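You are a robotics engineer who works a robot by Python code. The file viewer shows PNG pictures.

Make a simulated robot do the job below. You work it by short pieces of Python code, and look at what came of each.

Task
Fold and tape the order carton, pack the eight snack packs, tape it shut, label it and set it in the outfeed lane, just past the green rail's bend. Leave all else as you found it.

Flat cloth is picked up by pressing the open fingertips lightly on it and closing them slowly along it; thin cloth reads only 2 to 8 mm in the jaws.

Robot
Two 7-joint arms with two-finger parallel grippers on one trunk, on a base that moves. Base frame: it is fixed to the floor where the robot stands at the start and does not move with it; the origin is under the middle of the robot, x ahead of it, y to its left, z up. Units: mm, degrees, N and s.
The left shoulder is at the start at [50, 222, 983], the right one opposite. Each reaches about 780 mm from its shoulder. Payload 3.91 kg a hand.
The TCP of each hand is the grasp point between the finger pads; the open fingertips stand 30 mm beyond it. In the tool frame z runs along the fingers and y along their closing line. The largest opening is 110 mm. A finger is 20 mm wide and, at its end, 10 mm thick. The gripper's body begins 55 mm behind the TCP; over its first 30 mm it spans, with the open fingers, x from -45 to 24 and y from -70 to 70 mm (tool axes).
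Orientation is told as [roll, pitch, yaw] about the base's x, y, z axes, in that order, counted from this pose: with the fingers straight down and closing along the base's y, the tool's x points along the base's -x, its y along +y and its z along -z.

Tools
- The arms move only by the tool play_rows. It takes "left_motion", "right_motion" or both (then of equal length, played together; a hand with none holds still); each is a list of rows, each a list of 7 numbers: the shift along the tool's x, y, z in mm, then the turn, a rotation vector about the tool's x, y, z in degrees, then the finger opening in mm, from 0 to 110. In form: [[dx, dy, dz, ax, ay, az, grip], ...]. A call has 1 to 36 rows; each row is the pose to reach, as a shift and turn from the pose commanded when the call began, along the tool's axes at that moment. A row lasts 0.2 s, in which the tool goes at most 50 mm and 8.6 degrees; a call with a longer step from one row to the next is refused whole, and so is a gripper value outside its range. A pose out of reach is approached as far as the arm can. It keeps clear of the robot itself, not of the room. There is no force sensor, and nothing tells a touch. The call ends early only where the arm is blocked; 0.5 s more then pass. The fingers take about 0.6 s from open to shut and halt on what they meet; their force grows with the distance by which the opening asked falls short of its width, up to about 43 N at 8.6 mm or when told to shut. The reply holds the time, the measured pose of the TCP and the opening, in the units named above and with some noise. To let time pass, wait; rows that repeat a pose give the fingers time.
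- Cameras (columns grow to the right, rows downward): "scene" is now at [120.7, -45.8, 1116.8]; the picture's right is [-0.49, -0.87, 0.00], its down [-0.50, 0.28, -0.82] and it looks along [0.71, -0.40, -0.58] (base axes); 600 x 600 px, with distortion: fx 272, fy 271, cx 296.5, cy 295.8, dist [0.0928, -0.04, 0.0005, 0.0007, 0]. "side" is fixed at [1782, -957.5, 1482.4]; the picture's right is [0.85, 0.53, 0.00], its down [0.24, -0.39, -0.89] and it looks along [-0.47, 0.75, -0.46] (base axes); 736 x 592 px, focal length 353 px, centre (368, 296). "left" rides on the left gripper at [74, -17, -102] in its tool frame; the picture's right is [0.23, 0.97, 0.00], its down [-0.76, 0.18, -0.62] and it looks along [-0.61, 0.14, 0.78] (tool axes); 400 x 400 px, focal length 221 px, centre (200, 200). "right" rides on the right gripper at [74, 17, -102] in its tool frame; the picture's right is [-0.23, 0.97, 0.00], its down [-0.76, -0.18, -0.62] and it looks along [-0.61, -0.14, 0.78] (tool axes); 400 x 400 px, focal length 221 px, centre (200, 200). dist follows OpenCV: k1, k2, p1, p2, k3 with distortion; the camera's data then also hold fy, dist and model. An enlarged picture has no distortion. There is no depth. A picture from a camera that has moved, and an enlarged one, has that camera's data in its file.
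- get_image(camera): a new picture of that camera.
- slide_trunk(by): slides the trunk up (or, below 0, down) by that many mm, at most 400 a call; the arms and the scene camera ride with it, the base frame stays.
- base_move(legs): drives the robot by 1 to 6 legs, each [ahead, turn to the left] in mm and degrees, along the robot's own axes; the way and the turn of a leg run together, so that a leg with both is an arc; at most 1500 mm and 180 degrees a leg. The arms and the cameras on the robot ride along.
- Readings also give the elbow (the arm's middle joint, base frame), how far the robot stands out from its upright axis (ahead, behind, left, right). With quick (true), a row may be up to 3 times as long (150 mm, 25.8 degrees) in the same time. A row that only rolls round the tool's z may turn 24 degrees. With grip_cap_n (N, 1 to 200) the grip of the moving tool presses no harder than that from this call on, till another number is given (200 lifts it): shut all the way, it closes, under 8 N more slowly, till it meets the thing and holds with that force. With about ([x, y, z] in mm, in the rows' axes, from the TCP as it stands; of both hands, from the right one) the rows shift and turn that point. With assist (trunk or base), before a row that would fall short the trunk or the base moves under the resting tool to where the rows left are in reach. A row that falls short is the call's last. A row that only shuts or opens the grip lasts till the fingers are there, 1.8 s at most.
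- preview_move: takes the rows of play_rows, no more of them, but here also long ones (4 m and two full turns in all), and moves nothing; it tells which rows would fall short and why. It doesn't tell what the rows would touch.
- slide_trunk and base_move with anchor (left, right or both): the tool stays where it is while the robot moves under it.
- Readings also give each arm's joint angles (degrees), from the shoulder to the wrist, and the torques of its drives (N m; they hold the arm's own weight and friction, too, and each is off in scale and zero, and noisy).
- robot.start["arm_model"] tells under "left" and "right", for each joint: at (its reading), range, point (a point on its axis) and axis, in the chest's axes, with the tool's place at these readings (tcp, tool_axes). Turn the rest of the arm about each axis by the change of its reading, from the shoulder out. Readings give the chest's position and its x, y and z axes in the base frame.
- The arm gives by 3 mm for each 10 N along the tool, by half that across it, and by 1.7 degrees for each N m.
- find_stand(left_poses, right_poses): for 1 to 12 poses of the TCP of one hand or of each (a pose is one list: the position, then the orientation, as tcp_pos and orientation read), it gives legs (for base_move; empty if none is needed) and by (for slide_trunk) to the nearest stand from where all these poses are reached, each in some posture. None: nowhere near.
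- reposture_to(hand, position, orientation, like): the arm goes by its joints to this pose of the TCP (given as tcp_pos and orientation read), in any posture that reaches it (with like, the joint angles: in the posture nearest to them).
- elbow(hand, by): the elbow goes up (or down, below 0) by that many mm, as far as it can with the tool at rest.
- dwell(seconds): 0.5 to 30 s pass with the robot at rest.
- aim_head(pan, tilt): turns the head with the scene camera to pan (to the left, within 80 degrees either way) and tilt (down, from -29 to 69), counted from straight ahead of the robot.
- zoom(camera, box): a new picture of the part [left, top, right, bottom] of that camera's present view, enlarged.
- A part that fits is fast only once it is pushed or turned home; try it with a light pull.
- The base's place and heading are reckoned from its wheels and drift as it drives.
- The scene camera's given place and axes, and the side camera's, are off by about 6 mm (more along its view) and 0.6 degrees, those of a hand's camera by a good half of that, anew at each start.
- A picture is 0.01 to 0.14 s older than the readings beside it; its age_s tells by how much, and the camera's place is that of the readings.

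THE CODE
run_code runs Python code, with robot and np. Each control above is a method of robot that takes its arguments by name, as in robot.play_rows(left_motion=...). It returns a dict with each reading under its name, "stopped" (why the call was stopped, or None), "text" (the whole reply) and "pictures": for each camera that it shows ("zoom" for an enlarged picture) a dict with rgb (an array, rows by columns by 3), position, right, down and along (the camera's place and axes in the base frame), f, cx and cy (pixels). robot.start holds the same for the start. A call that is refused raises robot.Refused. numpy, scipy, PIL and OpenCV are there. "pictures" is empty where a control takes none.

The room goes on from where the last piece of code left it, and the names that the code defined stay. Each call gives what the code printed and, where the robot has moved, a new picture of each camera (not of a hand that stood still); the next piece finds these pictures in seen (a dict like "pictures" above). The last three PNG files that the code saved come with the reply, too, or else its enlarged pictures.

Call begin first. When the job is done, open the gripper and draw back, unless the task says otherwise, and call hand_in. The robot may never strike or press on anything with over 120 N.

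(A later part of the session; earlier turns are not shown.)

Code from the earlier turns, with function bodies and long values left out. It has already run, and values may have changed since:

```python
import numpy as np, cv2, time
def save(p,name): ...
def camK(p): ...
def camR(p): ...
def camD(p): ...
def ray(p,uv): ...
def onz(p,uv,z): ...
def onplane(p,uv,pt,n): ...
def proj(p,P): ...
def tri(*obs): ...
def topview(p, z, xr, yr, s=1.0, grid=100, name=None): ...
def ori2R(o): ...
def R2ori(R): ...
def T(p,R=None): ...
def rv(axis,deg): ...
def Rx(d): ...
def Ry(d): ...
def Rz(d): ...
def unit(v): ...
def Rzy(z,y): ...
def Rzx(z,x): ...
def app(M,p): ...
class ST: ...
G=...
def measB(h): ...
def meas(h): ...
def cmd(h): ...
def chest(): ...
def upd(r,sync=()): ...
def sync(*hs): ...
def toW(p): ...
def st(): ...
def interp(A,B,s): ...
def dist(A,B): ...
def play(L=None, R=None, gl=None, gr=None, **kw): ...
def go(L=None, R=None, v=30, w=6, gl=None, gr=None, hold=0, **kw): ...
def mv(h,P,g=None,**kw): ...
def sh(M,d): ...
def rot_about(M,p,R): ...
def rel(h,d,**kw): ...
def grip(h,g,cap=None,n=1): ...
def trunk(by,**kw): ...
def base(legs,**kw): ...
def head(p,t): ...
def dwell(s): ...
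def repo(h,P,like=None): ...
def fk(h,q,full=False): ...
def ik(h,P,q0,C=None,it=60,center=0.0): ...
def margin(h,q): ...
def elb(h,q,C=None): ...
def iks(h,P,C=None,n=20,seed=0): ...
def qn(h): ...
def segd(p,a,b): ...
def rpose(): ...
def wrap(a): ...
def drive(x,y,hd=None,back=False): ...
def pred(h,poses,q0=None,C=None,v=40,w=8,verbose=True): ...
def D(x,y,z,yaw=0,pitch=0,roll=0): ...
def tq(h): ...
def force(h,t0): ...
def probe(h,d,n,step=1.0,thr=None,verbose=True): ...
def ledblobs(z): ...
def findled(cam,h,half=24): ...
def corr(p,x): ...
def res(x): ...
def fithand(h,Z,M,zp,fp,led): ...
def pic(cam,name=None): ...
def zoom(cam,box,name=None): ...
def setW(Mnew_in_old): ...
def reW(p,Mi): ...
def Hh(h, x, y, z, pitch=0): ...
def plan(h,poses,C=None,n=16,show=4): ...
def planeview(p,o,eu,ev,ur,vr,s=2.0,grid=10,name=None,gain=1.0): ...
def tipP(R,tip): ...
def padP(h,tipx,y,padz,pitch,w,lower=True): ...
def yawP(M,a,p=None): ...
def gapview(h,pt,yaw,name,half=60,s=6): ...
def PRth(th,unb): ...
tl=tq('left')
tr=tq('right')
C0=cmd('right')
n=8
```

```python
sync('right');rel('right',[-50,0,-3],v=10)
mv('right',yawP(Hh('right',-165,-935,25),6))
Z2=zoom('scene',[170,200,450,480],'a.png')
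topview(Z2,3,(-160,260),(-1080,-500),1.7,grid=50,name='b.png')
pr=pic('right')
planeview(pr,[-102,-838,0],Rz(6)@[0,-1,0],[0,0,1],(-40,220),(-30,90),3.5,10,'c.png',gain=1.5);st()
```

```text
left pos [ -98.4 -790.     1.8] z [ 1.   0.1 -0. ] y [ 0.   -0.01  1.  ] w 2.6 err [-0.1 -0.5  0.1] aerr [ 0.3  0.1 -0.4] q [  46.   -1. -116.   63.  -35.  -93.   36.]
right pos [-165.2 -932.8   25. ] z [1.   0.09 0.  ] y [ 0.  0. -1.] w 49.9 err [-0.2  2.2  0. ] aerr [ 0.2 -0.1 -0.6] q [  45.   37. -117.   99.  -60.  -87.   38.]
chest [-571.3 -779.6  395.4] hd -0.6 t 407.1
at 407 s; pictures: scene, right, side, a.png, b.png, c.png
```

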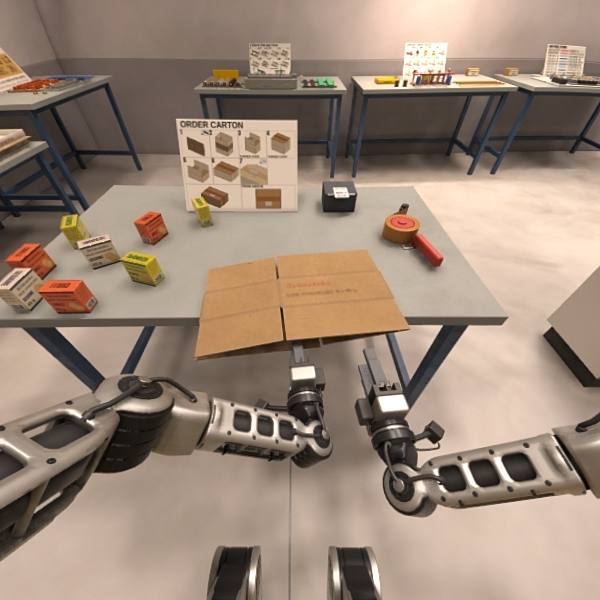

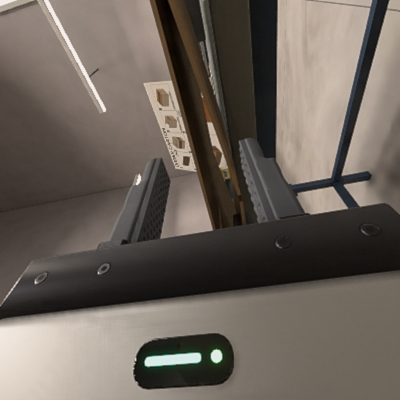

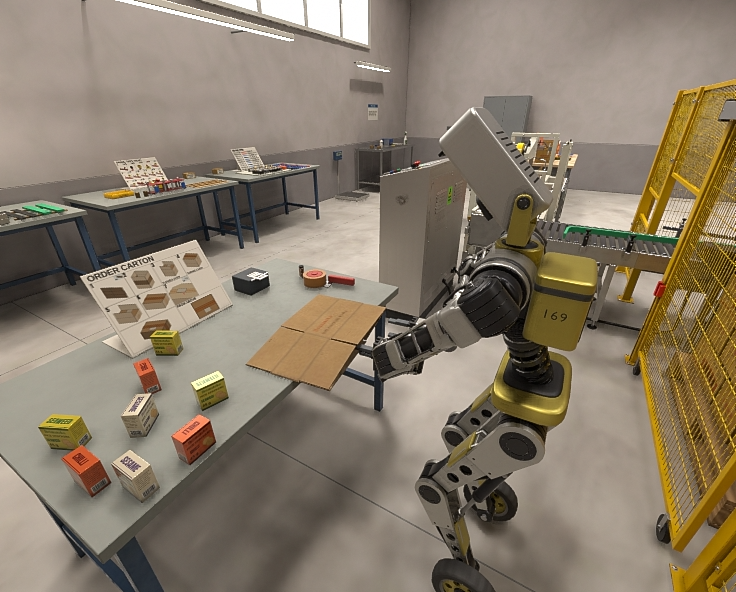

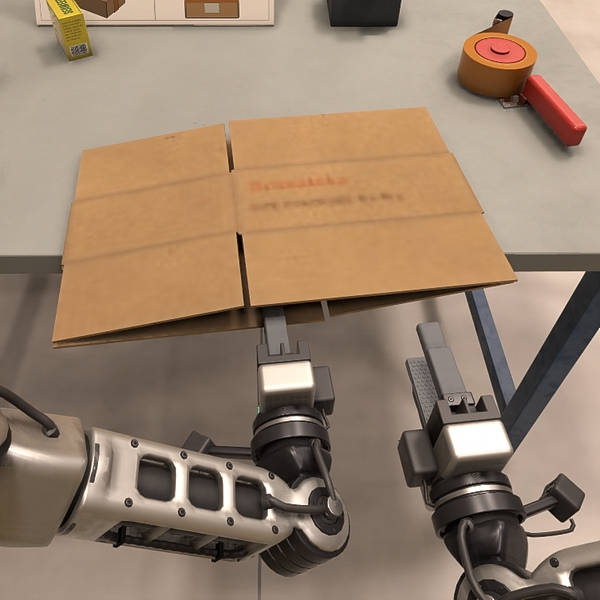

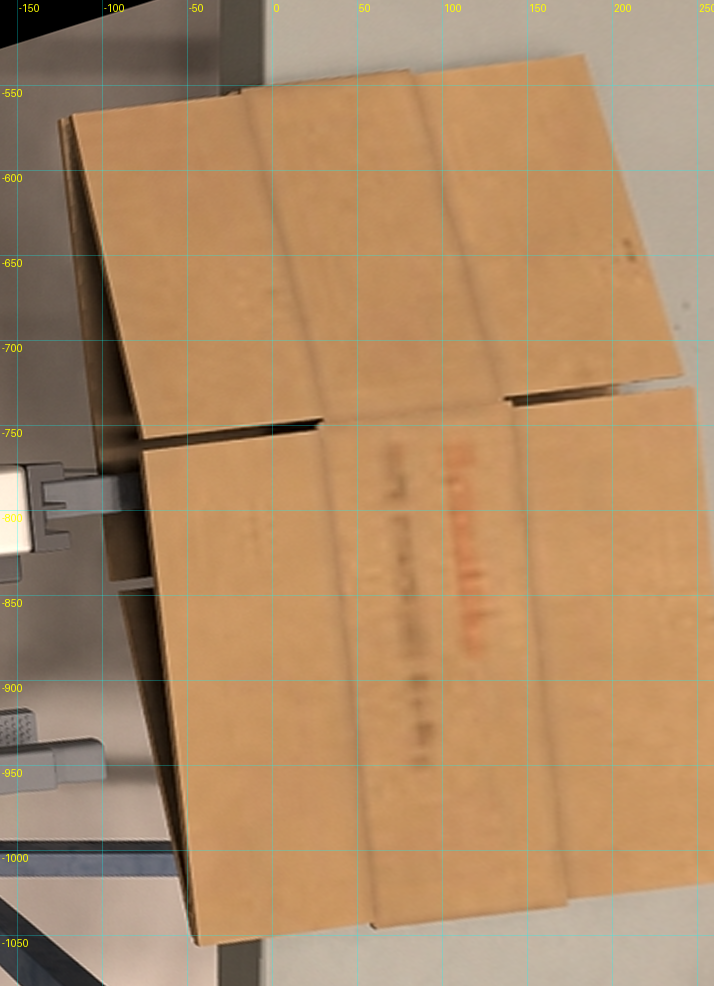

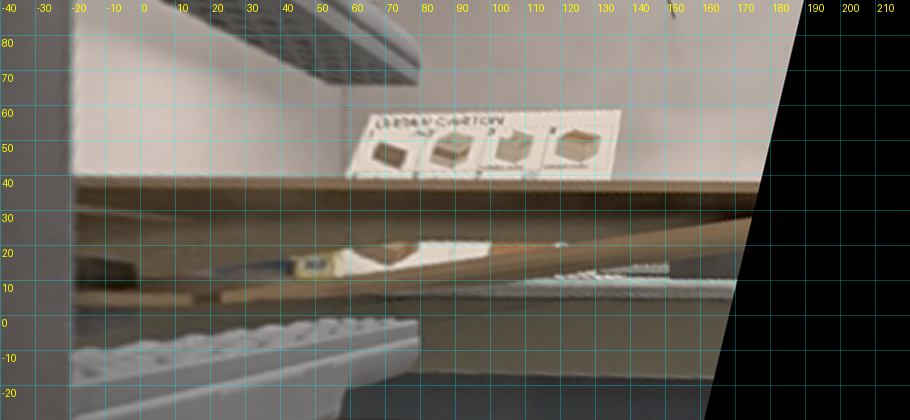

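```python
O=np.array([-125,-564,1.6]);vh=Rz(6.1)@np.array([1.,0,0]);uh=Rz(6.1)@np.array([0,-1.,0]);zh=np.array([0,0,1.])
def sdir(th): return uh*np.cos(np.radians(th))+zh*np.sin(np.radians(th))
def sn(th): return -uh*np.sin(np.radians(th))+zh*np.cos(np.radians(th))
def SP(h,th,s,depth,off=0):
    # pinch pose on the short flap; depth: tip overlap measured from long-flap edge; off: along normal
    hinge=O+(281*uh if h=='right' else 0*uh)
    R=Rzx(vh,sdir(th) if h=='right' else -sdir(th))
    return T(hinge+s*sdir(th)+vh*(depth-30)+off*sn(th),R)
th=9.5
mv('right',SP('right',th,72,-15,-11),g=30,v=10,hold=1)
pr=pic('right');uv=proj(pr,O+281*uh+72*sdir(th));Z=zoom('right',[uv[0]-75,uv[1]-75,uv[0]+75,uv[1]+75],'a.png')
planeview(Z,O+281*uh+3*vh-[0,0,1.6],uh,zh,(10,130),(-20,60),6,10,'b.png',gain=1.6);st()
```

```text
left pos [ -98.4 -790.1    1.8] z [ 1.   0.1 -0. ] y [ 0.   -0.01  1.  ] w 2.6 err [-0.1 -0.6  0.1] aerr [ 0.3  0.1 -0.4] q [  46.   -1. -116.   63.  -35.  -93.   36.]
right pos [-132.2 -919.4    3.8] z [0.99 0.1  0.  ] y [ 0.02 -0.16 -0.99] w 29.6 err [-0.1  1.2  1.2] aerr [ 0.3 -0.2 -0.2] q [  45.   31. -116.   89.  -57.  -83.   32.]
chest [-571.3 -779.6  395.4] hd -0.6 t 408.6
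at 409 s; pictures: scene, right, side, a.png, b.png
```

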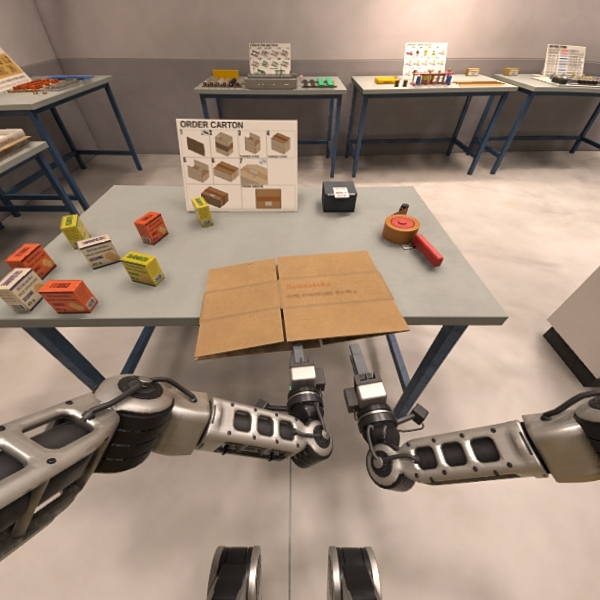

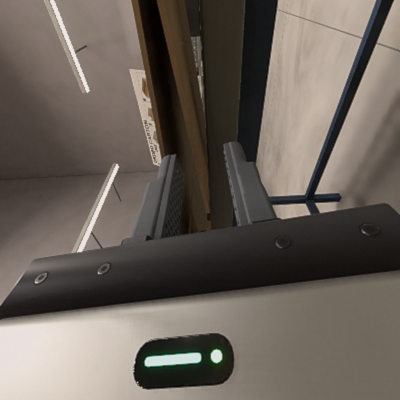

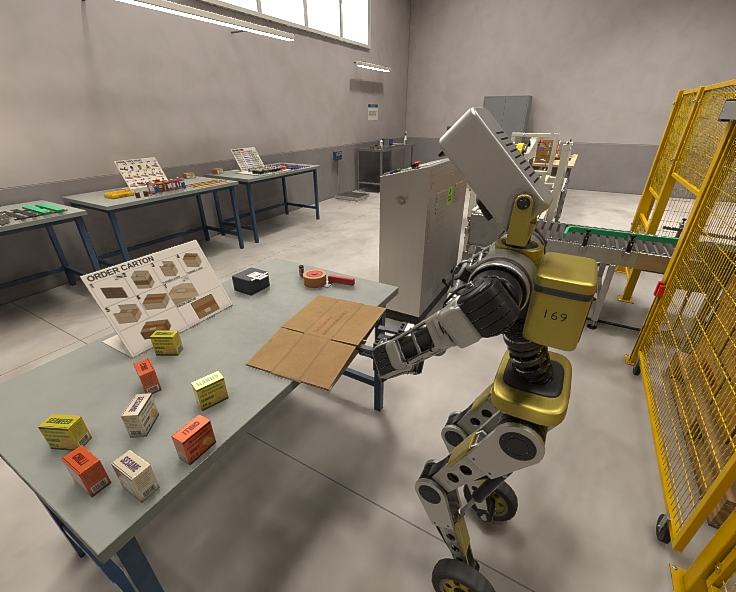

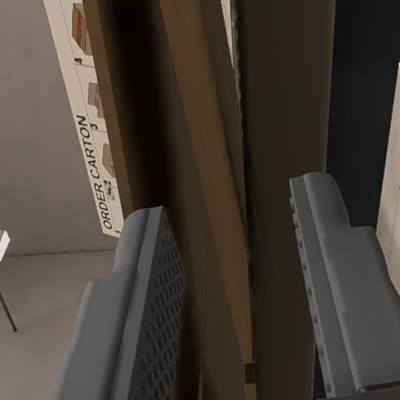

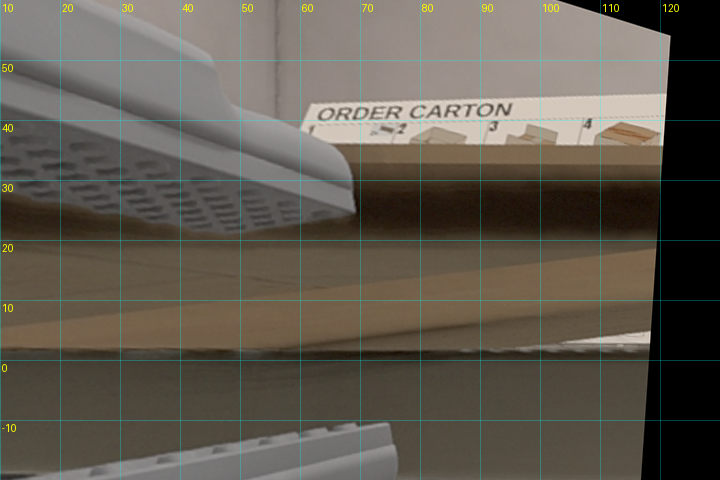

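```python
sync('right');th=7.5;sR=66
mv('right',[SP('right',th,sR,-10,-11.5),SP('right',th,sR,48,-11.5)],v=6)
n=5
play(R=[SP('right',th,sR,48,-11.5*(1-(i+1)/n)) for i in range(n)],gr=[30-27*(i+1)/n for i in range(n)])
print(grip('right',0));st();zoom('right',[130,40,330,240],'a.png')
mv('right',[SP('right',t,sR,48) for t in (12,16,20,24)],v=4,w=2);st()
Z2=zoom('scene',[170,200,450,480],'b.png')
```

```text
4.0
left pos [ -94.5 -788.     3.6] z [0.99 0.13 0.  ] y [-0. -0.  1.] w 2.7 err [3.9 1.6 1.9] aerr [ 0.2 -0.1  1.2] q [  45.   -2. -115.   61.  -34.  -93.   36.]
right pos [ -73.5 -906.6    8.2] z [ 0.99  0.1  -0.  ] y [ 0.01 -0.12 -0.99] w 4.0 err [-3.2 -0.  -2. ] aerr [ 0.3  0.  -0.2] q [  49.   27. -114.   80.  -53.  -76.   36.]
chest [-570.9 -780.   395.4] hd -0.6 t 418.5
left pos [ -94.3 -787.3    2.5] z [ 0.99  0.12 -0.  ] y [ 0. -0.  1.] w 2.7 err [4.1 2.3 0.8] aerr [0.2 0.1 1.1] q [  45.   -2. -115.   61.  -34.  -93.   36.]
right pos [ -72.7 -900.5   27.5] z [0.99 0.12 0.  ] y [ 0.05 -0.39 -0.92] w 2.7 err [-1.9  1.  -0.9] aerr [ 1.  -0.1  0.5] q [  52.   28. -116.   85.  -51.  -77.   18.]
chest [-571.1 -779.9  395.3] hd -0.6 t 420.6
at 421 s; pictures: scene, right, left, side, a.png, b.png
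```

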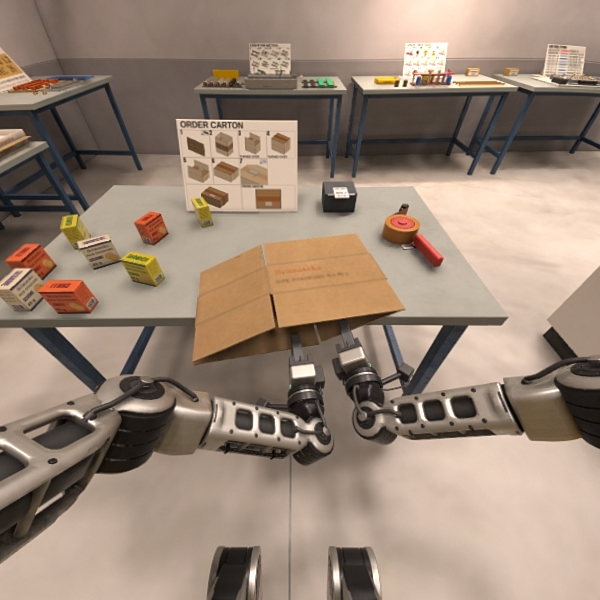

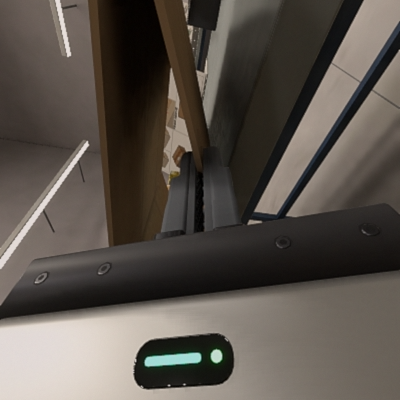

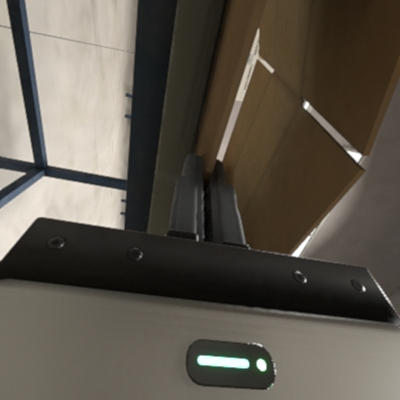

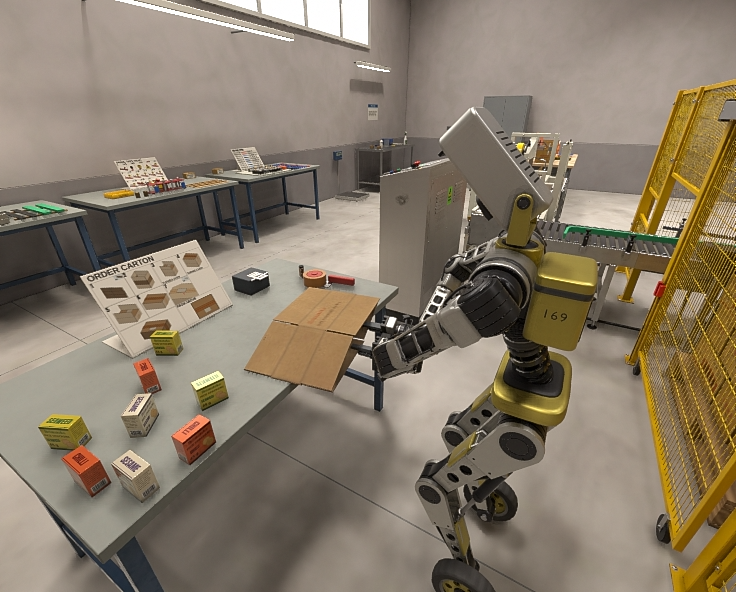

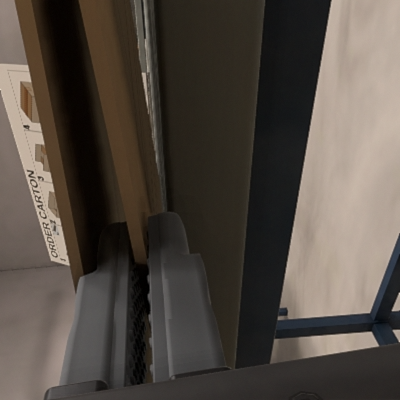

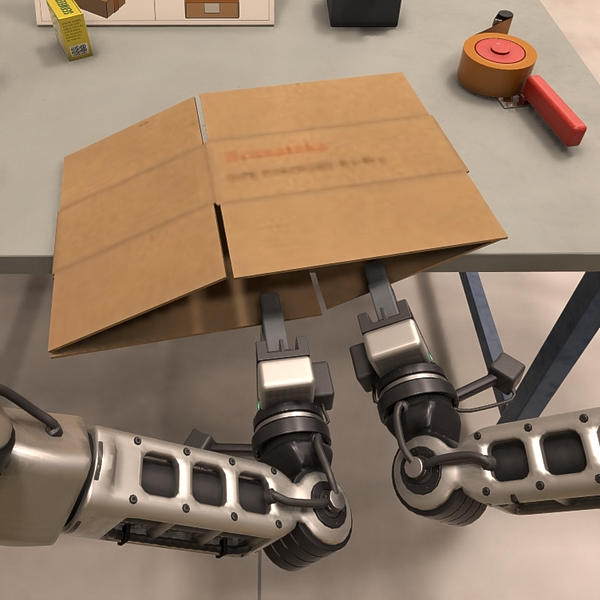

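```python
grip('left',30);sync('left');rel('left',-vh*55,v=12)
mv('left',SP('left',24,98,-45),v=20,g=44)
st()
Z2=zoom('scene',[170,200,450,480],'a.png')
topview(Z2,3,(-160,260),(-1080,-500),1.7,grid=50,name='b.png')
```

```text
left pos [-189.7 -662.6   42.1] z [ 0.99  0.11 -0.  ] y [-0.04  0.4   0.92] w 43.6 err [ 0.3 -1.6  0.6] aerr [0.3 0.  0.1] q [  35.   30. -106.  102.  -58. -100.   48.]
right pos [ -69.8 -901.2   26.9] z [0.99 0.11 0.  ] y [ 0.05 -0.39 -0.92] w 2.7 err [ 1.   0.2 -1.5] aerr [ 0.7 -0.2  0.2] q [  52.   28. -116.   84.  -51.  -77.   19.]
chest [-572.1 -780.4  397.5] hd -0.6 t 424.9
at 425 s; pictures: scene, left, side, a.png, b.png
```

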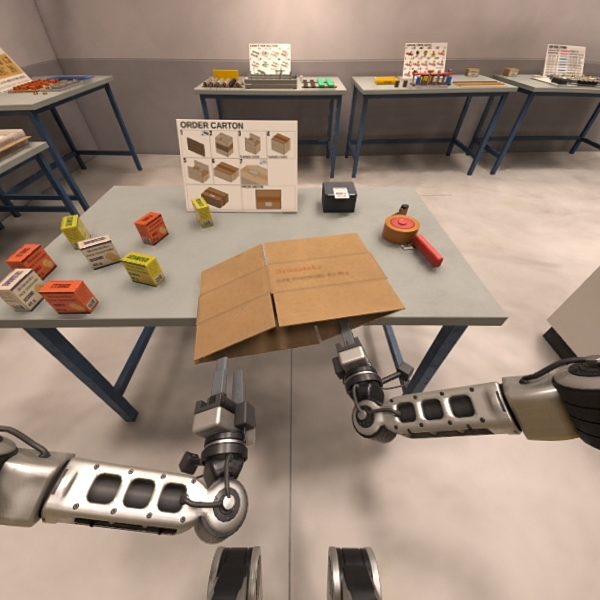

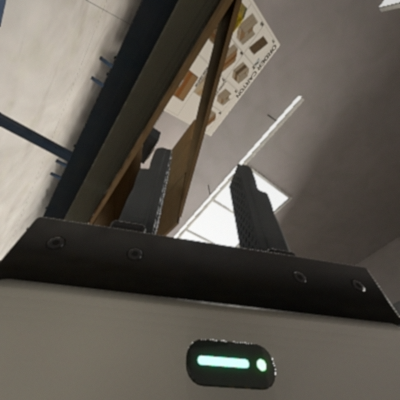

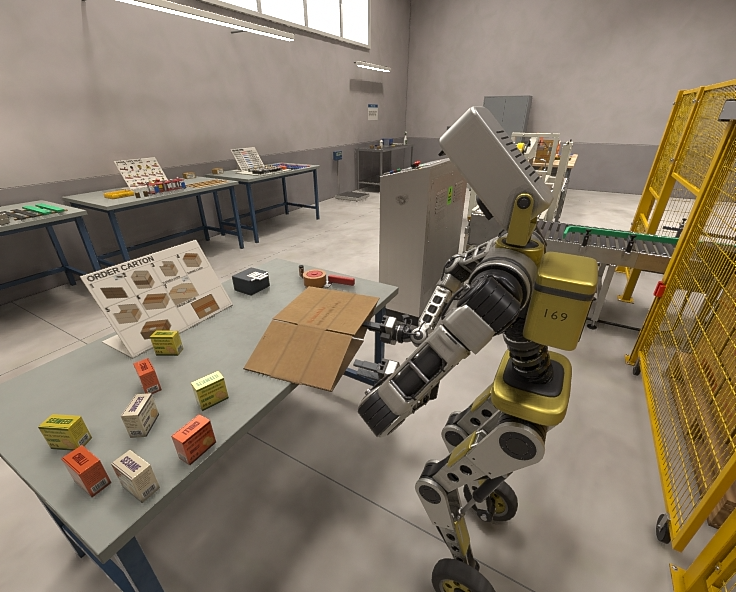

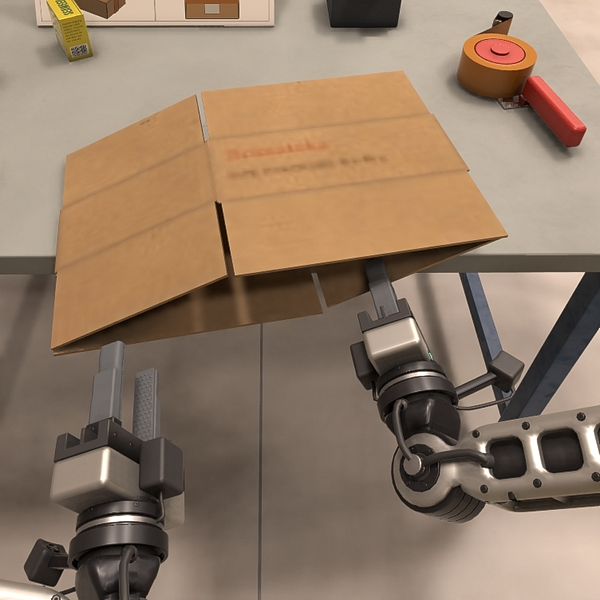

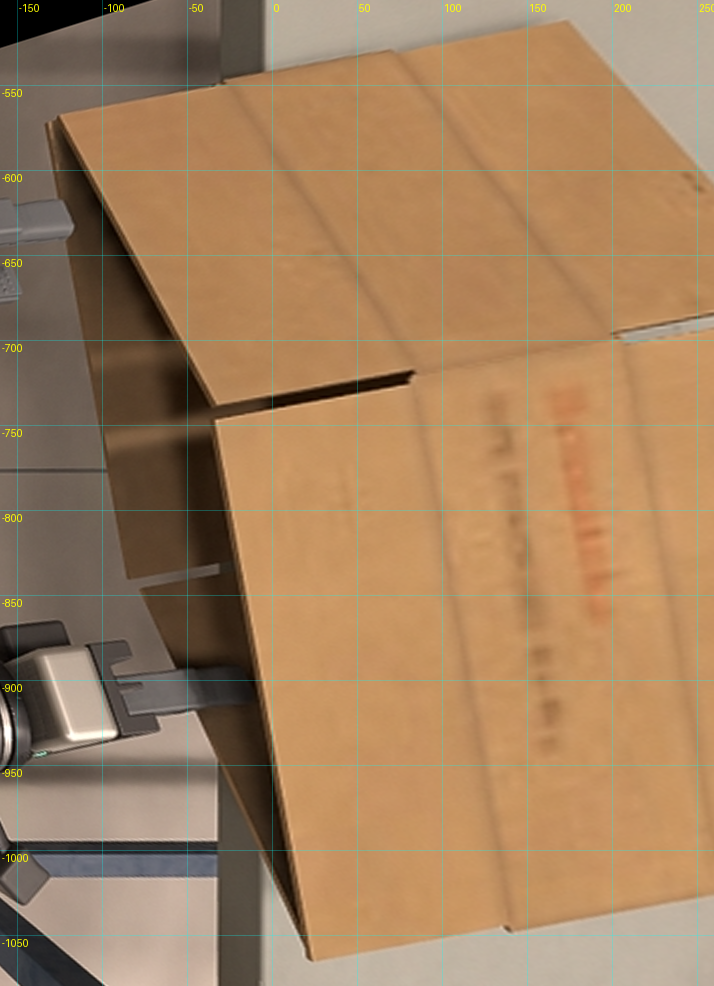

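```python
O=np.array([-134,-567,1.6]);vh=Rz(10.2)@np.array([1.,0,0]);uh=Rz(10.2)@np.array([0,-1.,0])
th=23.5;sync('left')
mv('left',SP('left',th,98,-12,2),g=30,v=10,hold=1)
pl=pic('left');uv=proj(pl,O+98*sdir(th));Z=zoom('left',[uv[0]-75,uv[1]-75,uv[0]+75,uv[1]+75])
planeview(Z,O+3*vh,sdir(th),sn(th),(20,160),(-40,40),6,10,'b.png',gain=1.6);st()
```

```text
left pos [-158.1 -662.9   42.8] z [ 0.98  0.18 -0.  ] y [-0.07  0.4   0.91] w 29.4 err [ 1.4 -0.8  0.3] aerr [-0.3 -0.1  0. ] q [  36.   28. -102.   97.  -54.  -98.   48.]
right pos [ -69.8 -901.2   26.9] z [0.99 0.11 0.  ] y [ 0.05 -0.39 -0.92] w 2.7 err [ 1.   0.2 -1.5] aerr [ 0.7 -0.2  0.2] q [  52.   28. -116.   84.  -51.  -77.   19.]
chest [-572.2 -780.3  397.5] hd -0.6 t 426.1
at 426 s; pictures: scene, left, side, b.png
```

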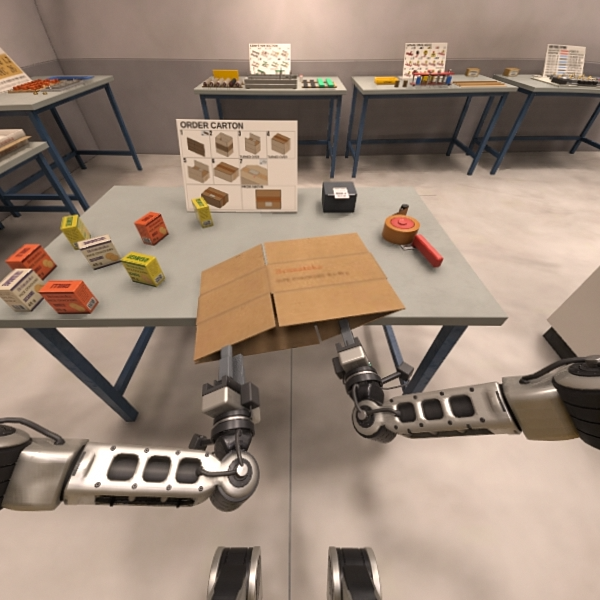

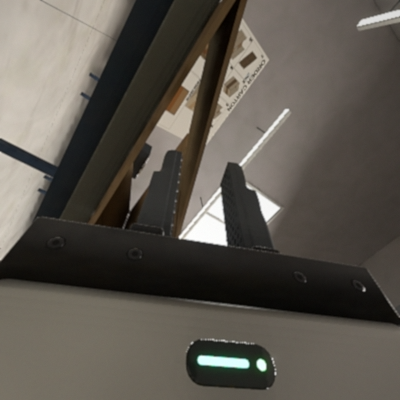

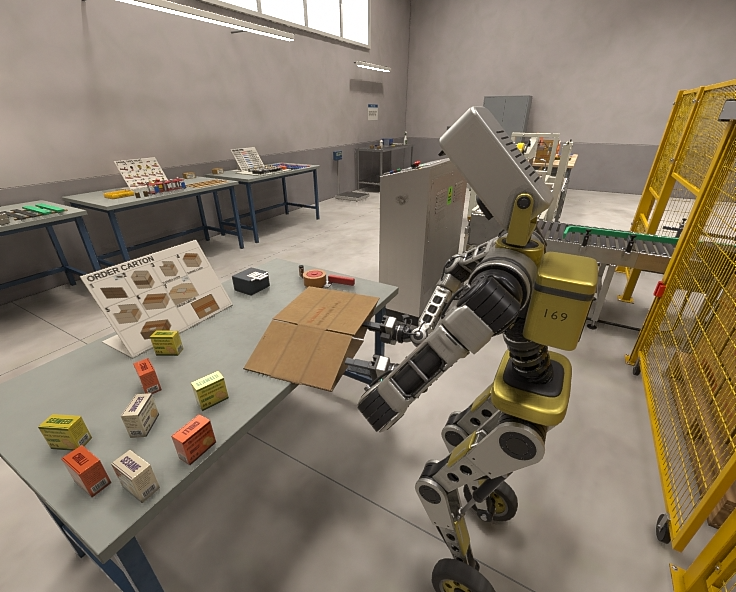

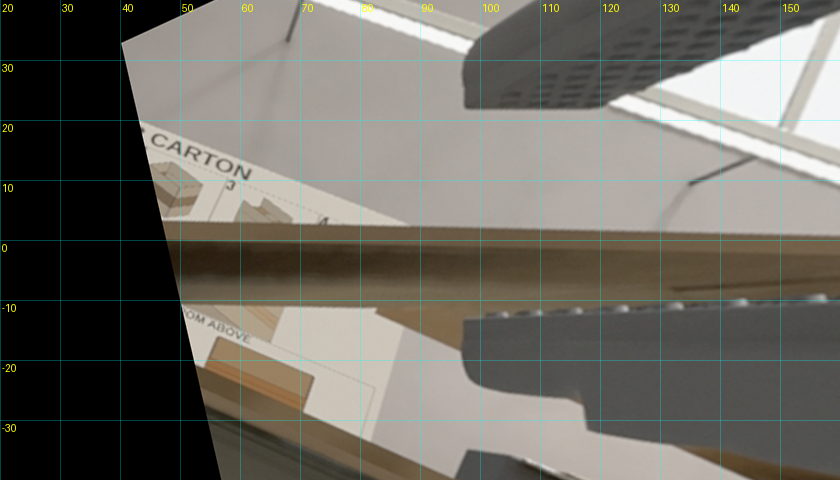

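```python
th=22.5
mv('left',SP('left',th,98,58,2.5),v=10);print(grip('left',0))
grip('right',28);sync('right')
mv('right',[SP('right',th,98,40,0),SP('right',th,98,58,0)],v=6,w=2)
zoom('right',[130,40,330,240],'a.png')
print(grip('right',0));st()
Z2=zoom('scene',[170,200,450,480],'b.png')
```

```text
2.9
2.9
left pos [ -90.1 -648.8   40. ] z [ 0.98  0.18 -0.  ] y [-0.07  0.38  0.92] w 2.9 err [ 0.4  1.4 -1.4] aerr [-0.   0.1  0.1] q [ 41.  27. -99.  89. -49. -89.  50.]
right pos [ -40.3 -927.5   37.3] z [ 0.98  0.18 -0.  ] y [ 0.07 -0.38 -0.92] w 2.9 err [ 0.4  0.3 -1.8] aerr [-0.   0.1  0.2] q [  57.   32. -117.   83.  -53.  -69.   25.]
chest [-570.7 -780.   395.8] hd -0.6 t 432.2
at 432 s; pictures: scene, right, left, side, a.png, b.png
```

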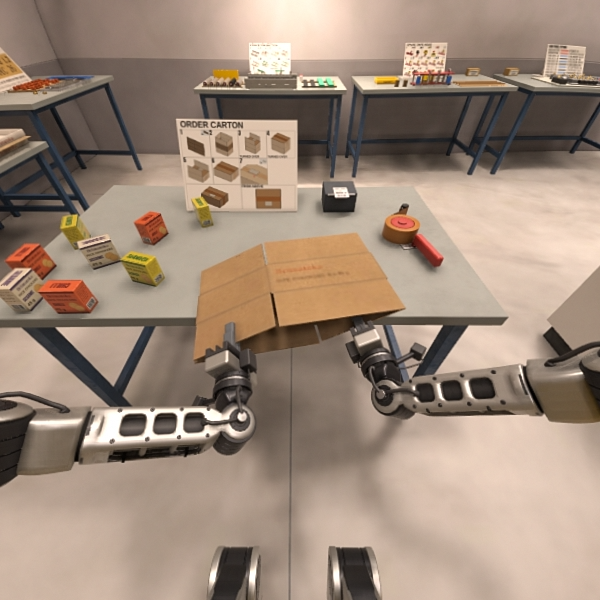

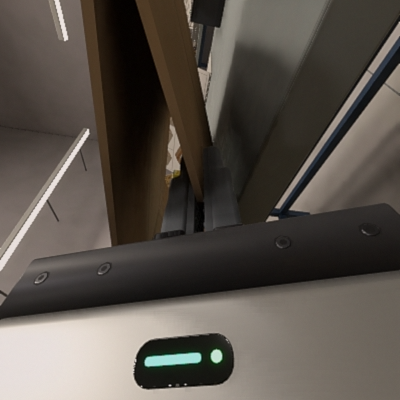

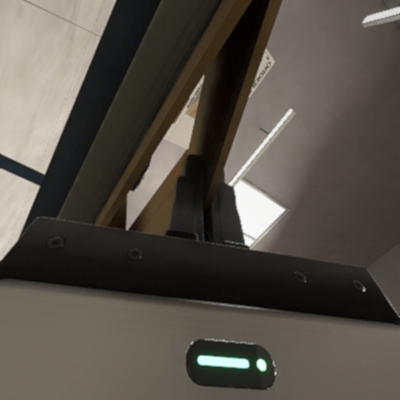

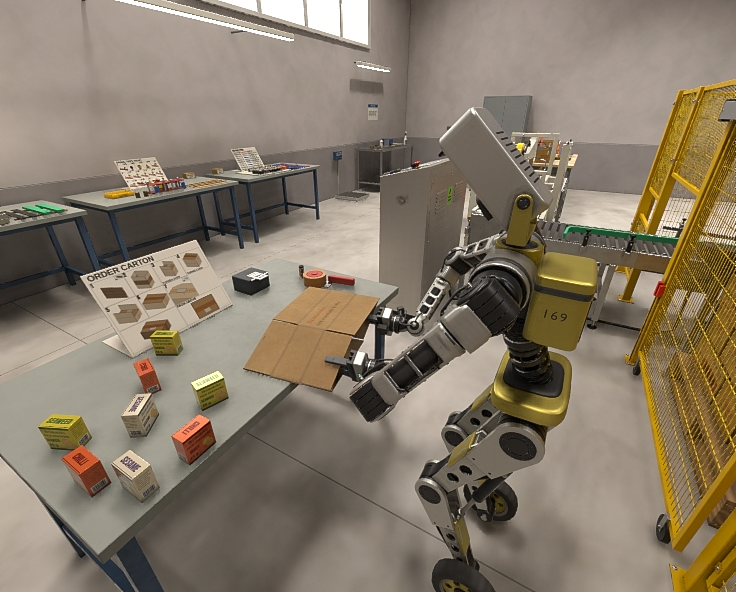

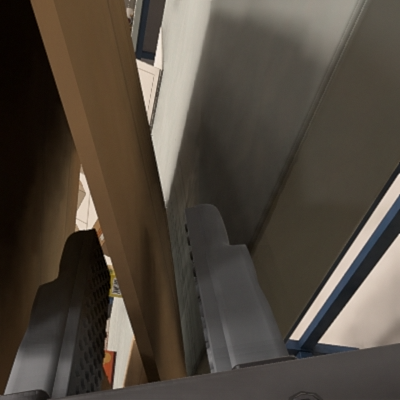

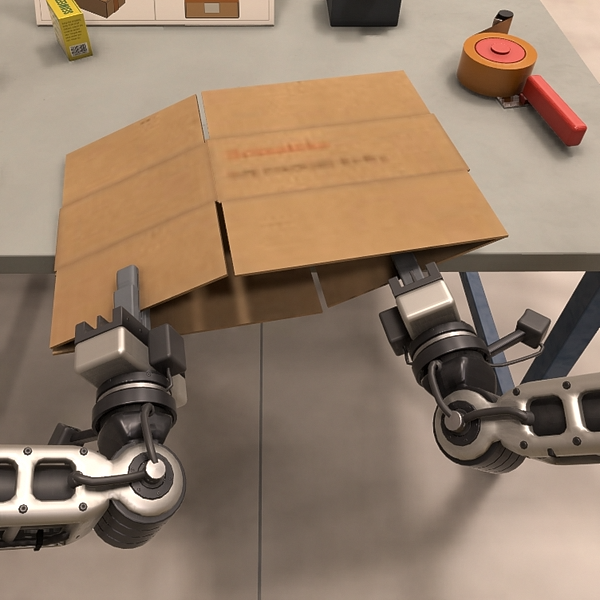

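```python
def held(c,yaw,pitch,th,half=140.5):
    Rc=Rz(yaw)@Ry(pitch);s=np.array([0,-np.cos(np.radians(th)),np.sin(np.radians(th))])
    L=T(np.array(c)+Rc@[0,half,0],Rc@Rzx([1,0,0],-s));R=T(np.array(c)-Rc@[0,half,0],Rc@Rzx([1,0,0],s));return L,R
c0=(cmd('left')[:3,3]+cmd('right')[:3,3])/2;print(c0,np.linalg.norm(cmd('left')[:3,3]-cmd('right')[:3,3]))
L,R=held(c0,10.2,0,22.5);print(dist(L,cmd('left')),dist(R,cmd('right')))
def hpath(keys,v=20,w=5):
    Ls=[];Rs=[]
    for k0,k1 in zip(keys[:-1],keys[1:]):
        a=np.r_[k0[0],k0[1:]];b=np.r_[k1[0],k1[1:]]
        n=max(1,int(np.ceil(max(np.linalg.norm(a[:3]-b[:3])/v,np.linalg.norm(a[3:]-b[3:])/w))))
        for i in range(n):
            x=a+(b-a)*(i+1)/n;L,R=held(x[:3],*x[3:]);Ls.append(L);Rs.append(R)
    return Ls,Rs
keys=[(c0,10.2,0,22.5),([-70,-785,110],5,0,35),([-100,-780,200],0,25,45),([-150,-780,300],0,65,45),([-170,-780,310],0,90,45),([-170,-780,310],0,90,90),([-170,-780,310],0,90,150)]
for zc in(396,470):
    C=chest();C[2,3]=zc
    for h,i in(('left',0),('right',1)):
        pred(h,[held(*k)[i] for k in keys],q0=ik(h,cmd(h),qn(h),C)[0],C=C)
```

```text
[ -65.61 -788.96   40.26] 281.9661685778508
(np.float64(1.250000000000006), np.float64(1.0409082724047883e-15)) (np.float64(1.250000000000006), np.float64(1.512187514781333e-15))
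left [ 41.  27. -99.  88. -49. -89.  50.] err 0.0 minmargin 26 elb [-341. -443.  186.]
left [ 47.  36. -98. 104. -46. -85.  55.] err 0.0 minmargin 26 elb [-333. -403.  222.]
left [ 60.  47. -84. 130.  -1. -83.  42.] err 0.0 minmargin 14 elb [-327. -356.  288.]
left [ 90.  44. -73. 124.  74. -99.  32.] err 0.0 minmargin 11 elb [-290. -366.  401.]
left [ 100.   41.  -82.  109.  102. -101.   25.] err 0.0 minmargin 11 elb [-283. -380.  441.]
left [ 101.   41.  -83.  109.  103. -101.   70.] err 0.0 minmargin 11 elb [-284. -380.  443.]
left [ 102.   41.  -84.  109.  103. -100.  130.] err 0.0 minmargin 11 elb [-284. -380.  446.]
right [  57.   32. -117.   83.  -53.  -69.   25.] err 0.0 minmargin 30 elb [ -309. -1146.   246.]
right [  64.   37. -117.  101.  -43.  -78.   -0.] err 0.0 minmargin 30 elb [ -304. -1168.   280.]
right [  87.   42. -114.  129.    5.  -82.  -29.] err 0.0 minmargin 15 elb [ -294. -1192.   376.]
right [ 116.   43. -102.  123.   84.  -80.  -55.] err 0.0 minmargin 12 elb [ -316. -1195.   491.]
right [ 116.   39. -102.  108.  111.  -89.  -69.] err 0.0 minmargin 12 elb [ -304. -1176.   500.]
right [ 114.   39.  -99.  108.  109.  -90. -113.] err 0.0 minmargin 12 elb [ -301. -1178.   492.]
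right [  93.   38.  -74.  108.   98. -107. -169.] err 0.0 minmargin 3 elb [ -280. -1174.   415.]
left [  36.   19. -102.   68.  -51.  -85.   62.] err 0.0 minmargin 30 elb [-351. -484.  235.]
left [  42.   30. -101.   88.  -51.  -83.   66.] err 0.0 minmargin 30 elb [-339. -430.  269.]
left [ 55.  45. -92. 122. -12. -78.  50.] err 0.0 minmargin 22 elb [-334. -364.  339.]
left [ 79.  46. -77. 127.  62. -94.  33.] err 0.0 minmargin 14 elb [-297. -362.  431.]
left [ 88.  42. -81. 112.  91. -97.  26.] err 0.0 minmargin 14 elb [-282. -376.  463.]
left [ 88.  42. -81. 112.  91. -97.  71.] err 0.0 minmargin 14 elb [-282. -376.  463.]
left [ 88.  42. -81. 112.  91. -97. 131.] err 0.0 minmargin 14 elb [-282. -376.  464.]
right [  48.   22. -118.   62.  -58.  -68.   36.] err 0.0 minmargin 29 elb [ -321. -1102.   275.]
right [  55.   30. -117.   85.  -49.  -76.    8.] err 0.0 minmargin 29 elb [ -311. -1139.   311.]
right [  75.   40. -115.  121.   -7.  -80.  -25.] err 0.0 minmargin 23 elb [ -296. -1183.   399.]
right [ 105.   43. -106.  125.   70.  -76.  -50.] err 0.0 minmargin 15 elb [ -302. -1195.   524.]
right [ 106.   40. -104.  111.  101.  -83.  -66.] err 0.0 minmargin 15 elb [ -292. -1180.   533.]
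right [ 105.   40. -102.  111.  100.  -84. -111.] err 0.0 minmargin 15 elb [ -291. -1181.   528.]
right [  87.   40.  -80.  111.   90.  -98. -170.] err 0.0 minmargin 2 elb [ -285. -1182.   460.]
at 432 s; pictures: none, as the robot has not moved
```

```python
Ls,Rs=hpath(keys[:2],v=10,w=3);play(Ls,Rs)
cl,cr_=cmd('left'),cmd('right')
trunk(70);G.cmd['left']=G.W@sh(cl,[0,0,70]);G.cmd['right']=G.W@sh(cr_,[0,0,70]);st()
keys2=[([-70,-785,180],5,0,35),([-100,-780,230],0,25,45),([-150,-780,310],0,65,45),([-170,-780,320],0,90,45),([-170,-780,320],0,90,90)]
Ls,Rs=hpath(keys2,v=15,w=4);print(play(Ls,Rs));st()
```

```text
left pos [ -81.9 -643.5  179.8] z [ 1.    0.08 -0.  ] y [-0.04  0.57  0.82] w 2.9 err [ 0.4  1.5 -0.2] aerr [ 0.1  0.3 -0.1] q [ 46.  36. -96. 104. -46. -84.  54.]
right pos [ -57.2 -926.3  178.4] z [ 1.    0.09 -0.  ] y [ 0.05 -0.57 -0.82] w 2.9 err [ 0.6 -1.4 -1.6] aerr [ 0.2  0.3 -0. ] q [  65.   36. -117.  101.  -42.  -78.    0.]
chest [-571.1 -779.9  464.7] hd -0.6 t 435.5
True
left pos [-169.8 -639.   319.7] z [ 0.    0.01 -1.  ] y [0.01 1.   0.01] w 2.9 err [ 0.2  0.5 -0.3] aerr [ 0.4 -0.  -0.5] q [  84.   41.  -74.  112.   90. -103.   71.]
right pos [-170.1 -921.5  319.2] z [-0.   -0.01 -1.  ] y [-0.01 -1.    0.01] w 2.9 err [-0.1 -1.  -0.8] aerr [-0.3  0.2 -0.5] q [  96.   40.  -89.  111.   96.  -93. -110.]
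chest [-571.  -779.9  466.7] hd -0.6 t 443.0
at 443 s; pictures: scene, right, left, side
```

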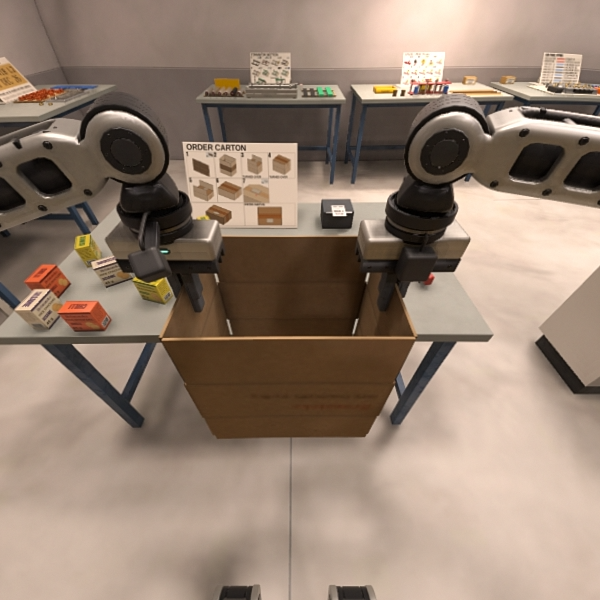

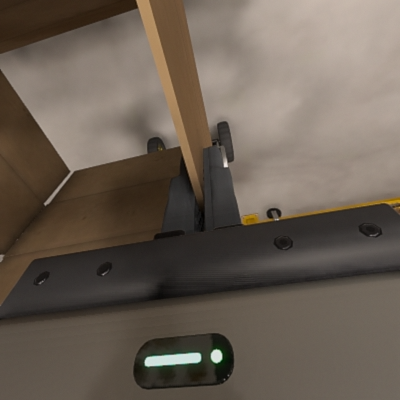

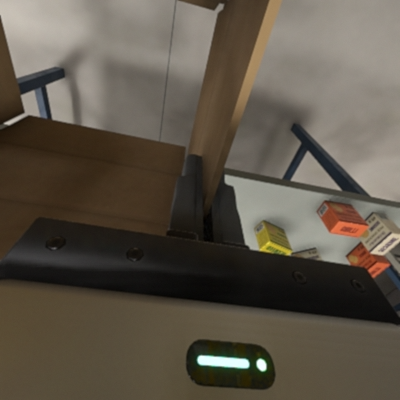

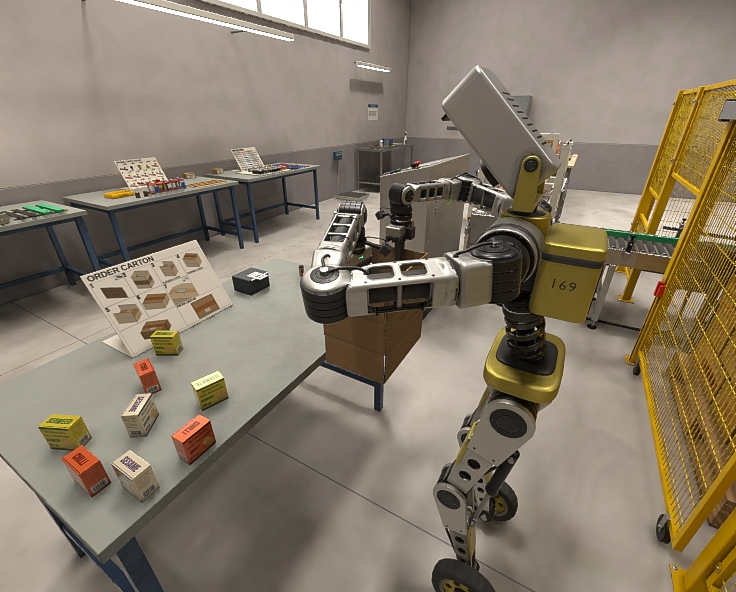

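```python
def j7avg(n=4):
    a=[]
    for i in range(n):
        dwell(0.5);a.append([tq('left')[6],tq('right')[6]])
    return np.mean(a,0).round(3)
cc=[-170,-780,320];cur=90
def toth(th,yaw0=0,yaw1=0):
    global cur
    Ls,Rs=hpath([(cc,yaw0,90,cur),(cc,yaw1,90,th)],w=4);ok=play(Ls,Rs);cur=th;return ok
print(90,j7avg())
for t in(110,130,145):
    toth(t);print(t,j7avg(),qn('right')[6])
dwell(10);print(j7avg());pic('scene','a.png')
for t in(130,115,100,90):
    toth(t);print(t,j7avg())
st()
```

```text
90 [-0.01 -0.2 ]
110 [-0.03 -0.26] -129.9
130 [ 0.05 -0.18] -149.7
145 [ 0.88 -1.07] -162.8
[ 0.77 -0.99]
130 [-0.04 -0.17]
115 [-0.1  -0.16]
100 [-0.04 -0.04]
90 [-0.18 -0.07]
left pos [-170.8 -638.7  321. ] z [-0.    0.01 -1.  ] y [-0.    1.    0.01] w 3.0 err [-0.8  0.8  1. ] aerr [0.4 0.2 0.1] q [  83.   41.  -74.  112.   90. -103.   71.]
right pos [-169.4 -919.8  319. ] z [ 0.   -0.01 -1.  ] y [ 0.   -1.    0.01] w 2.9 err [ 0.6  0.7 -1. ] aerr [-0.3 -0.2  0. ] q [  96.   40.  -89.  111.   96.  -93. -110.]
chest [-571.  -780.1  469. ] hd -0.6 t 480.3
at 480 s; pictures: scene, side, a.png
```

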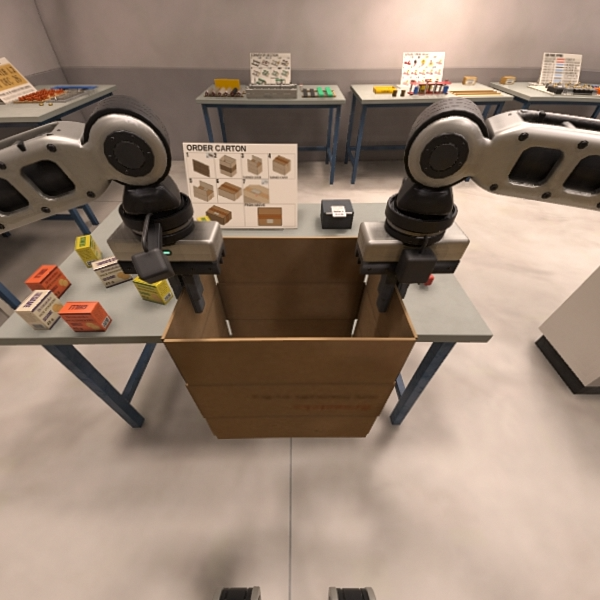

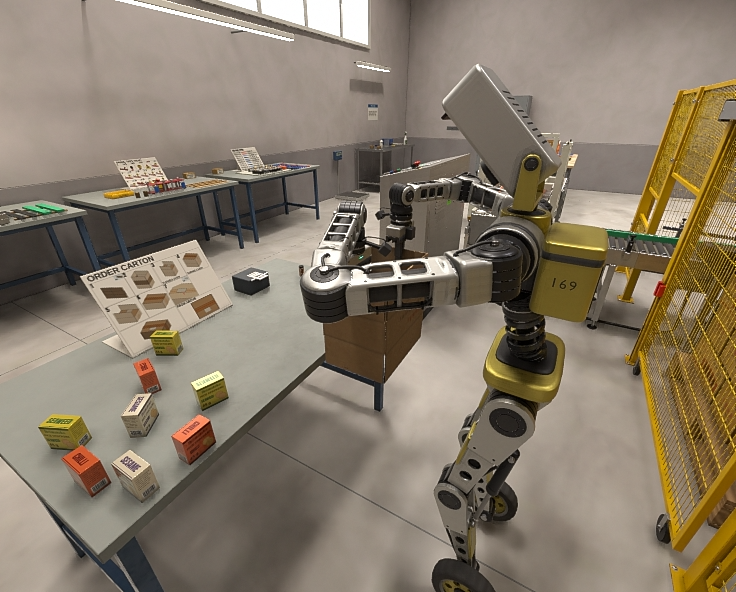

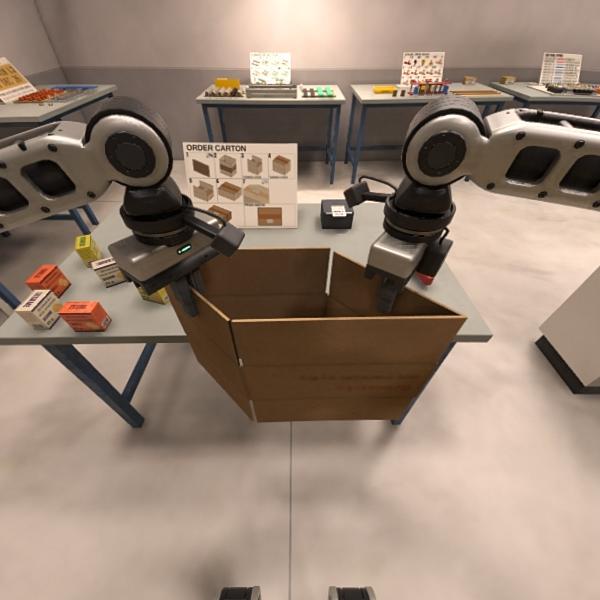

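```python
base([[300,0]]);print(rpose())
c=(cmd('left')[:3,3]+cmd('right')[:3,3])/2;print(c)
sep=np.linalg.norm(cmd('left')[:3,3]-cmd('right')[:3,3]);print(sep)
L,R=held([150,-780,288],0,90,90);go(L=L,R=R,v=10)
tl=tq('left');tr=tq('right')
for i in range(10):
    go(L=sh(cmd('left'),[0,0,-1.5]),R=sh(cmd('right'),[0,0,-1.5]))
    fl,fr=force('left',tl),force('right',tr);print(cmd('left')[2,3],meas('left')[2,3],meas('right')[2,3],fl,fr)
    if fl[2]+fr[2]<-6: break
```

```text
(np.float64(-273.19978215116475), np.float64(-784.0123440070486), np.float64(-0.5690037276150288))
[ 133.27 -783.75  318.2 ]
282.6181345915369
286.5000000000001 286.9000000000002 289.1 [ 3.17 -2.44 -2.84] [ 1.04  1.6  -0.58]
285.0000000000001 285.5000000000001 286.6 [-0.48 -1.21  0.05] [-0.42  0.22 -0.03]
283.5000000000001 284.4000000000002 284.9000000000002 [ 1.3  -0.27 -0.79] [ 0.9   1.64 -0.18]
282.0000000000001 282.9000000000002 284.1 [-0.5  -0.22 -0.98] [ 0.64  1.79 -0.11]
280.5000000000001 282.4000000000002 282.9000000000002 [ 0.36 -1.89 -3.84] [ 1.01  2.21 -1.25]
279.0000000000001 282.4000000000002 282.80000000000007 [ 0.22 -2.37 -7.53] [ 1.64  2.99 -4.55]
at 487 s; pictures: scene, right, left, side
```

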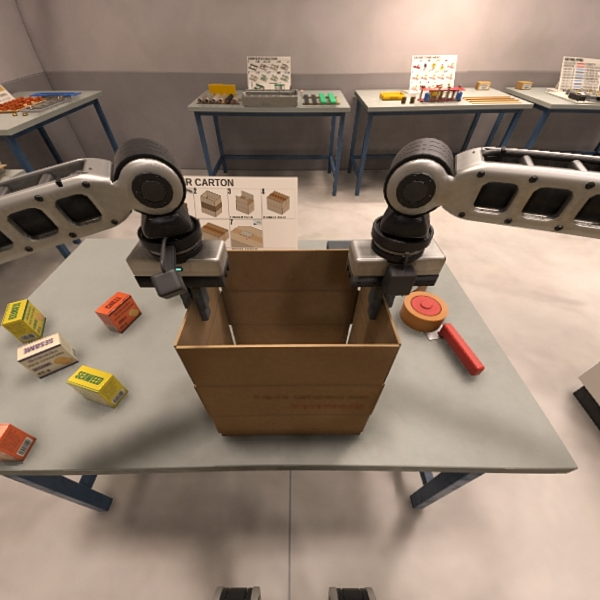

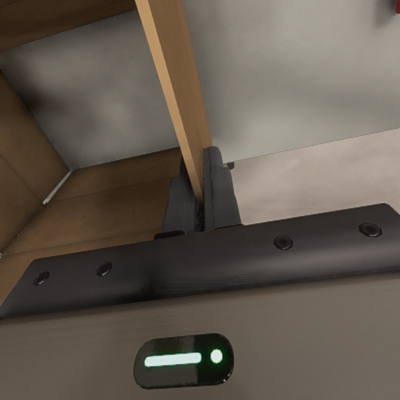

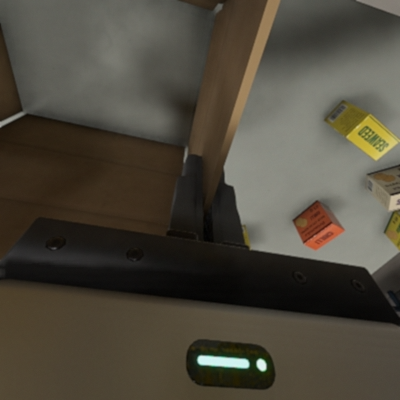

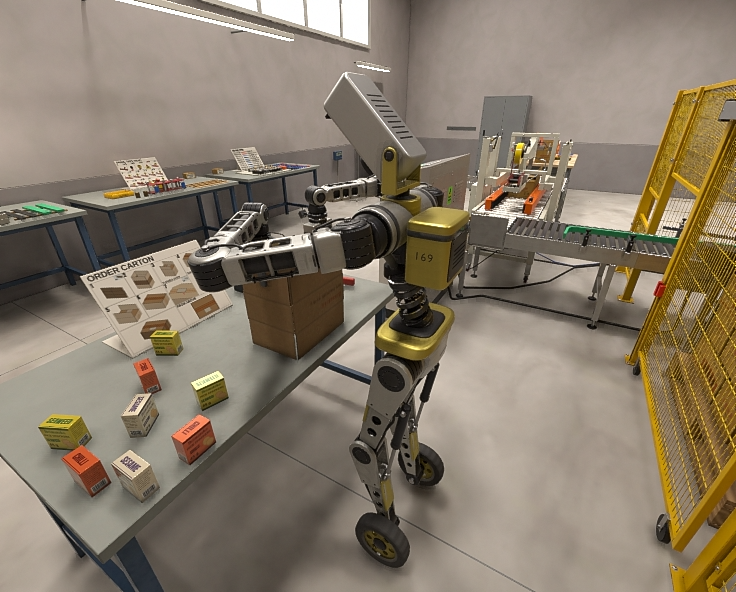

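```python
go(L=sh(cmd('left'),[0,0,3]),R=sh(cmd('right'),[0,0,3]))
n=8;play([cmd('left')]*n,[cmd('right')]*n,gl=[5+55*(i+1)/n for i in range(n)],gr=[5+55*(i+1)/n for i in range(n)])
dwell(1);p1=pic('scene');dwell(15);p2=pic('scene')
topview(p1,310,(0,300),(-980,-580),2,grid=50,name='a.png');topview(p2,310,(0,300),(-980,-580),2,grid=50,name='b.png')
```

```text
at 506 s; pictures: scene, right, left, side, a.png, b.png
```

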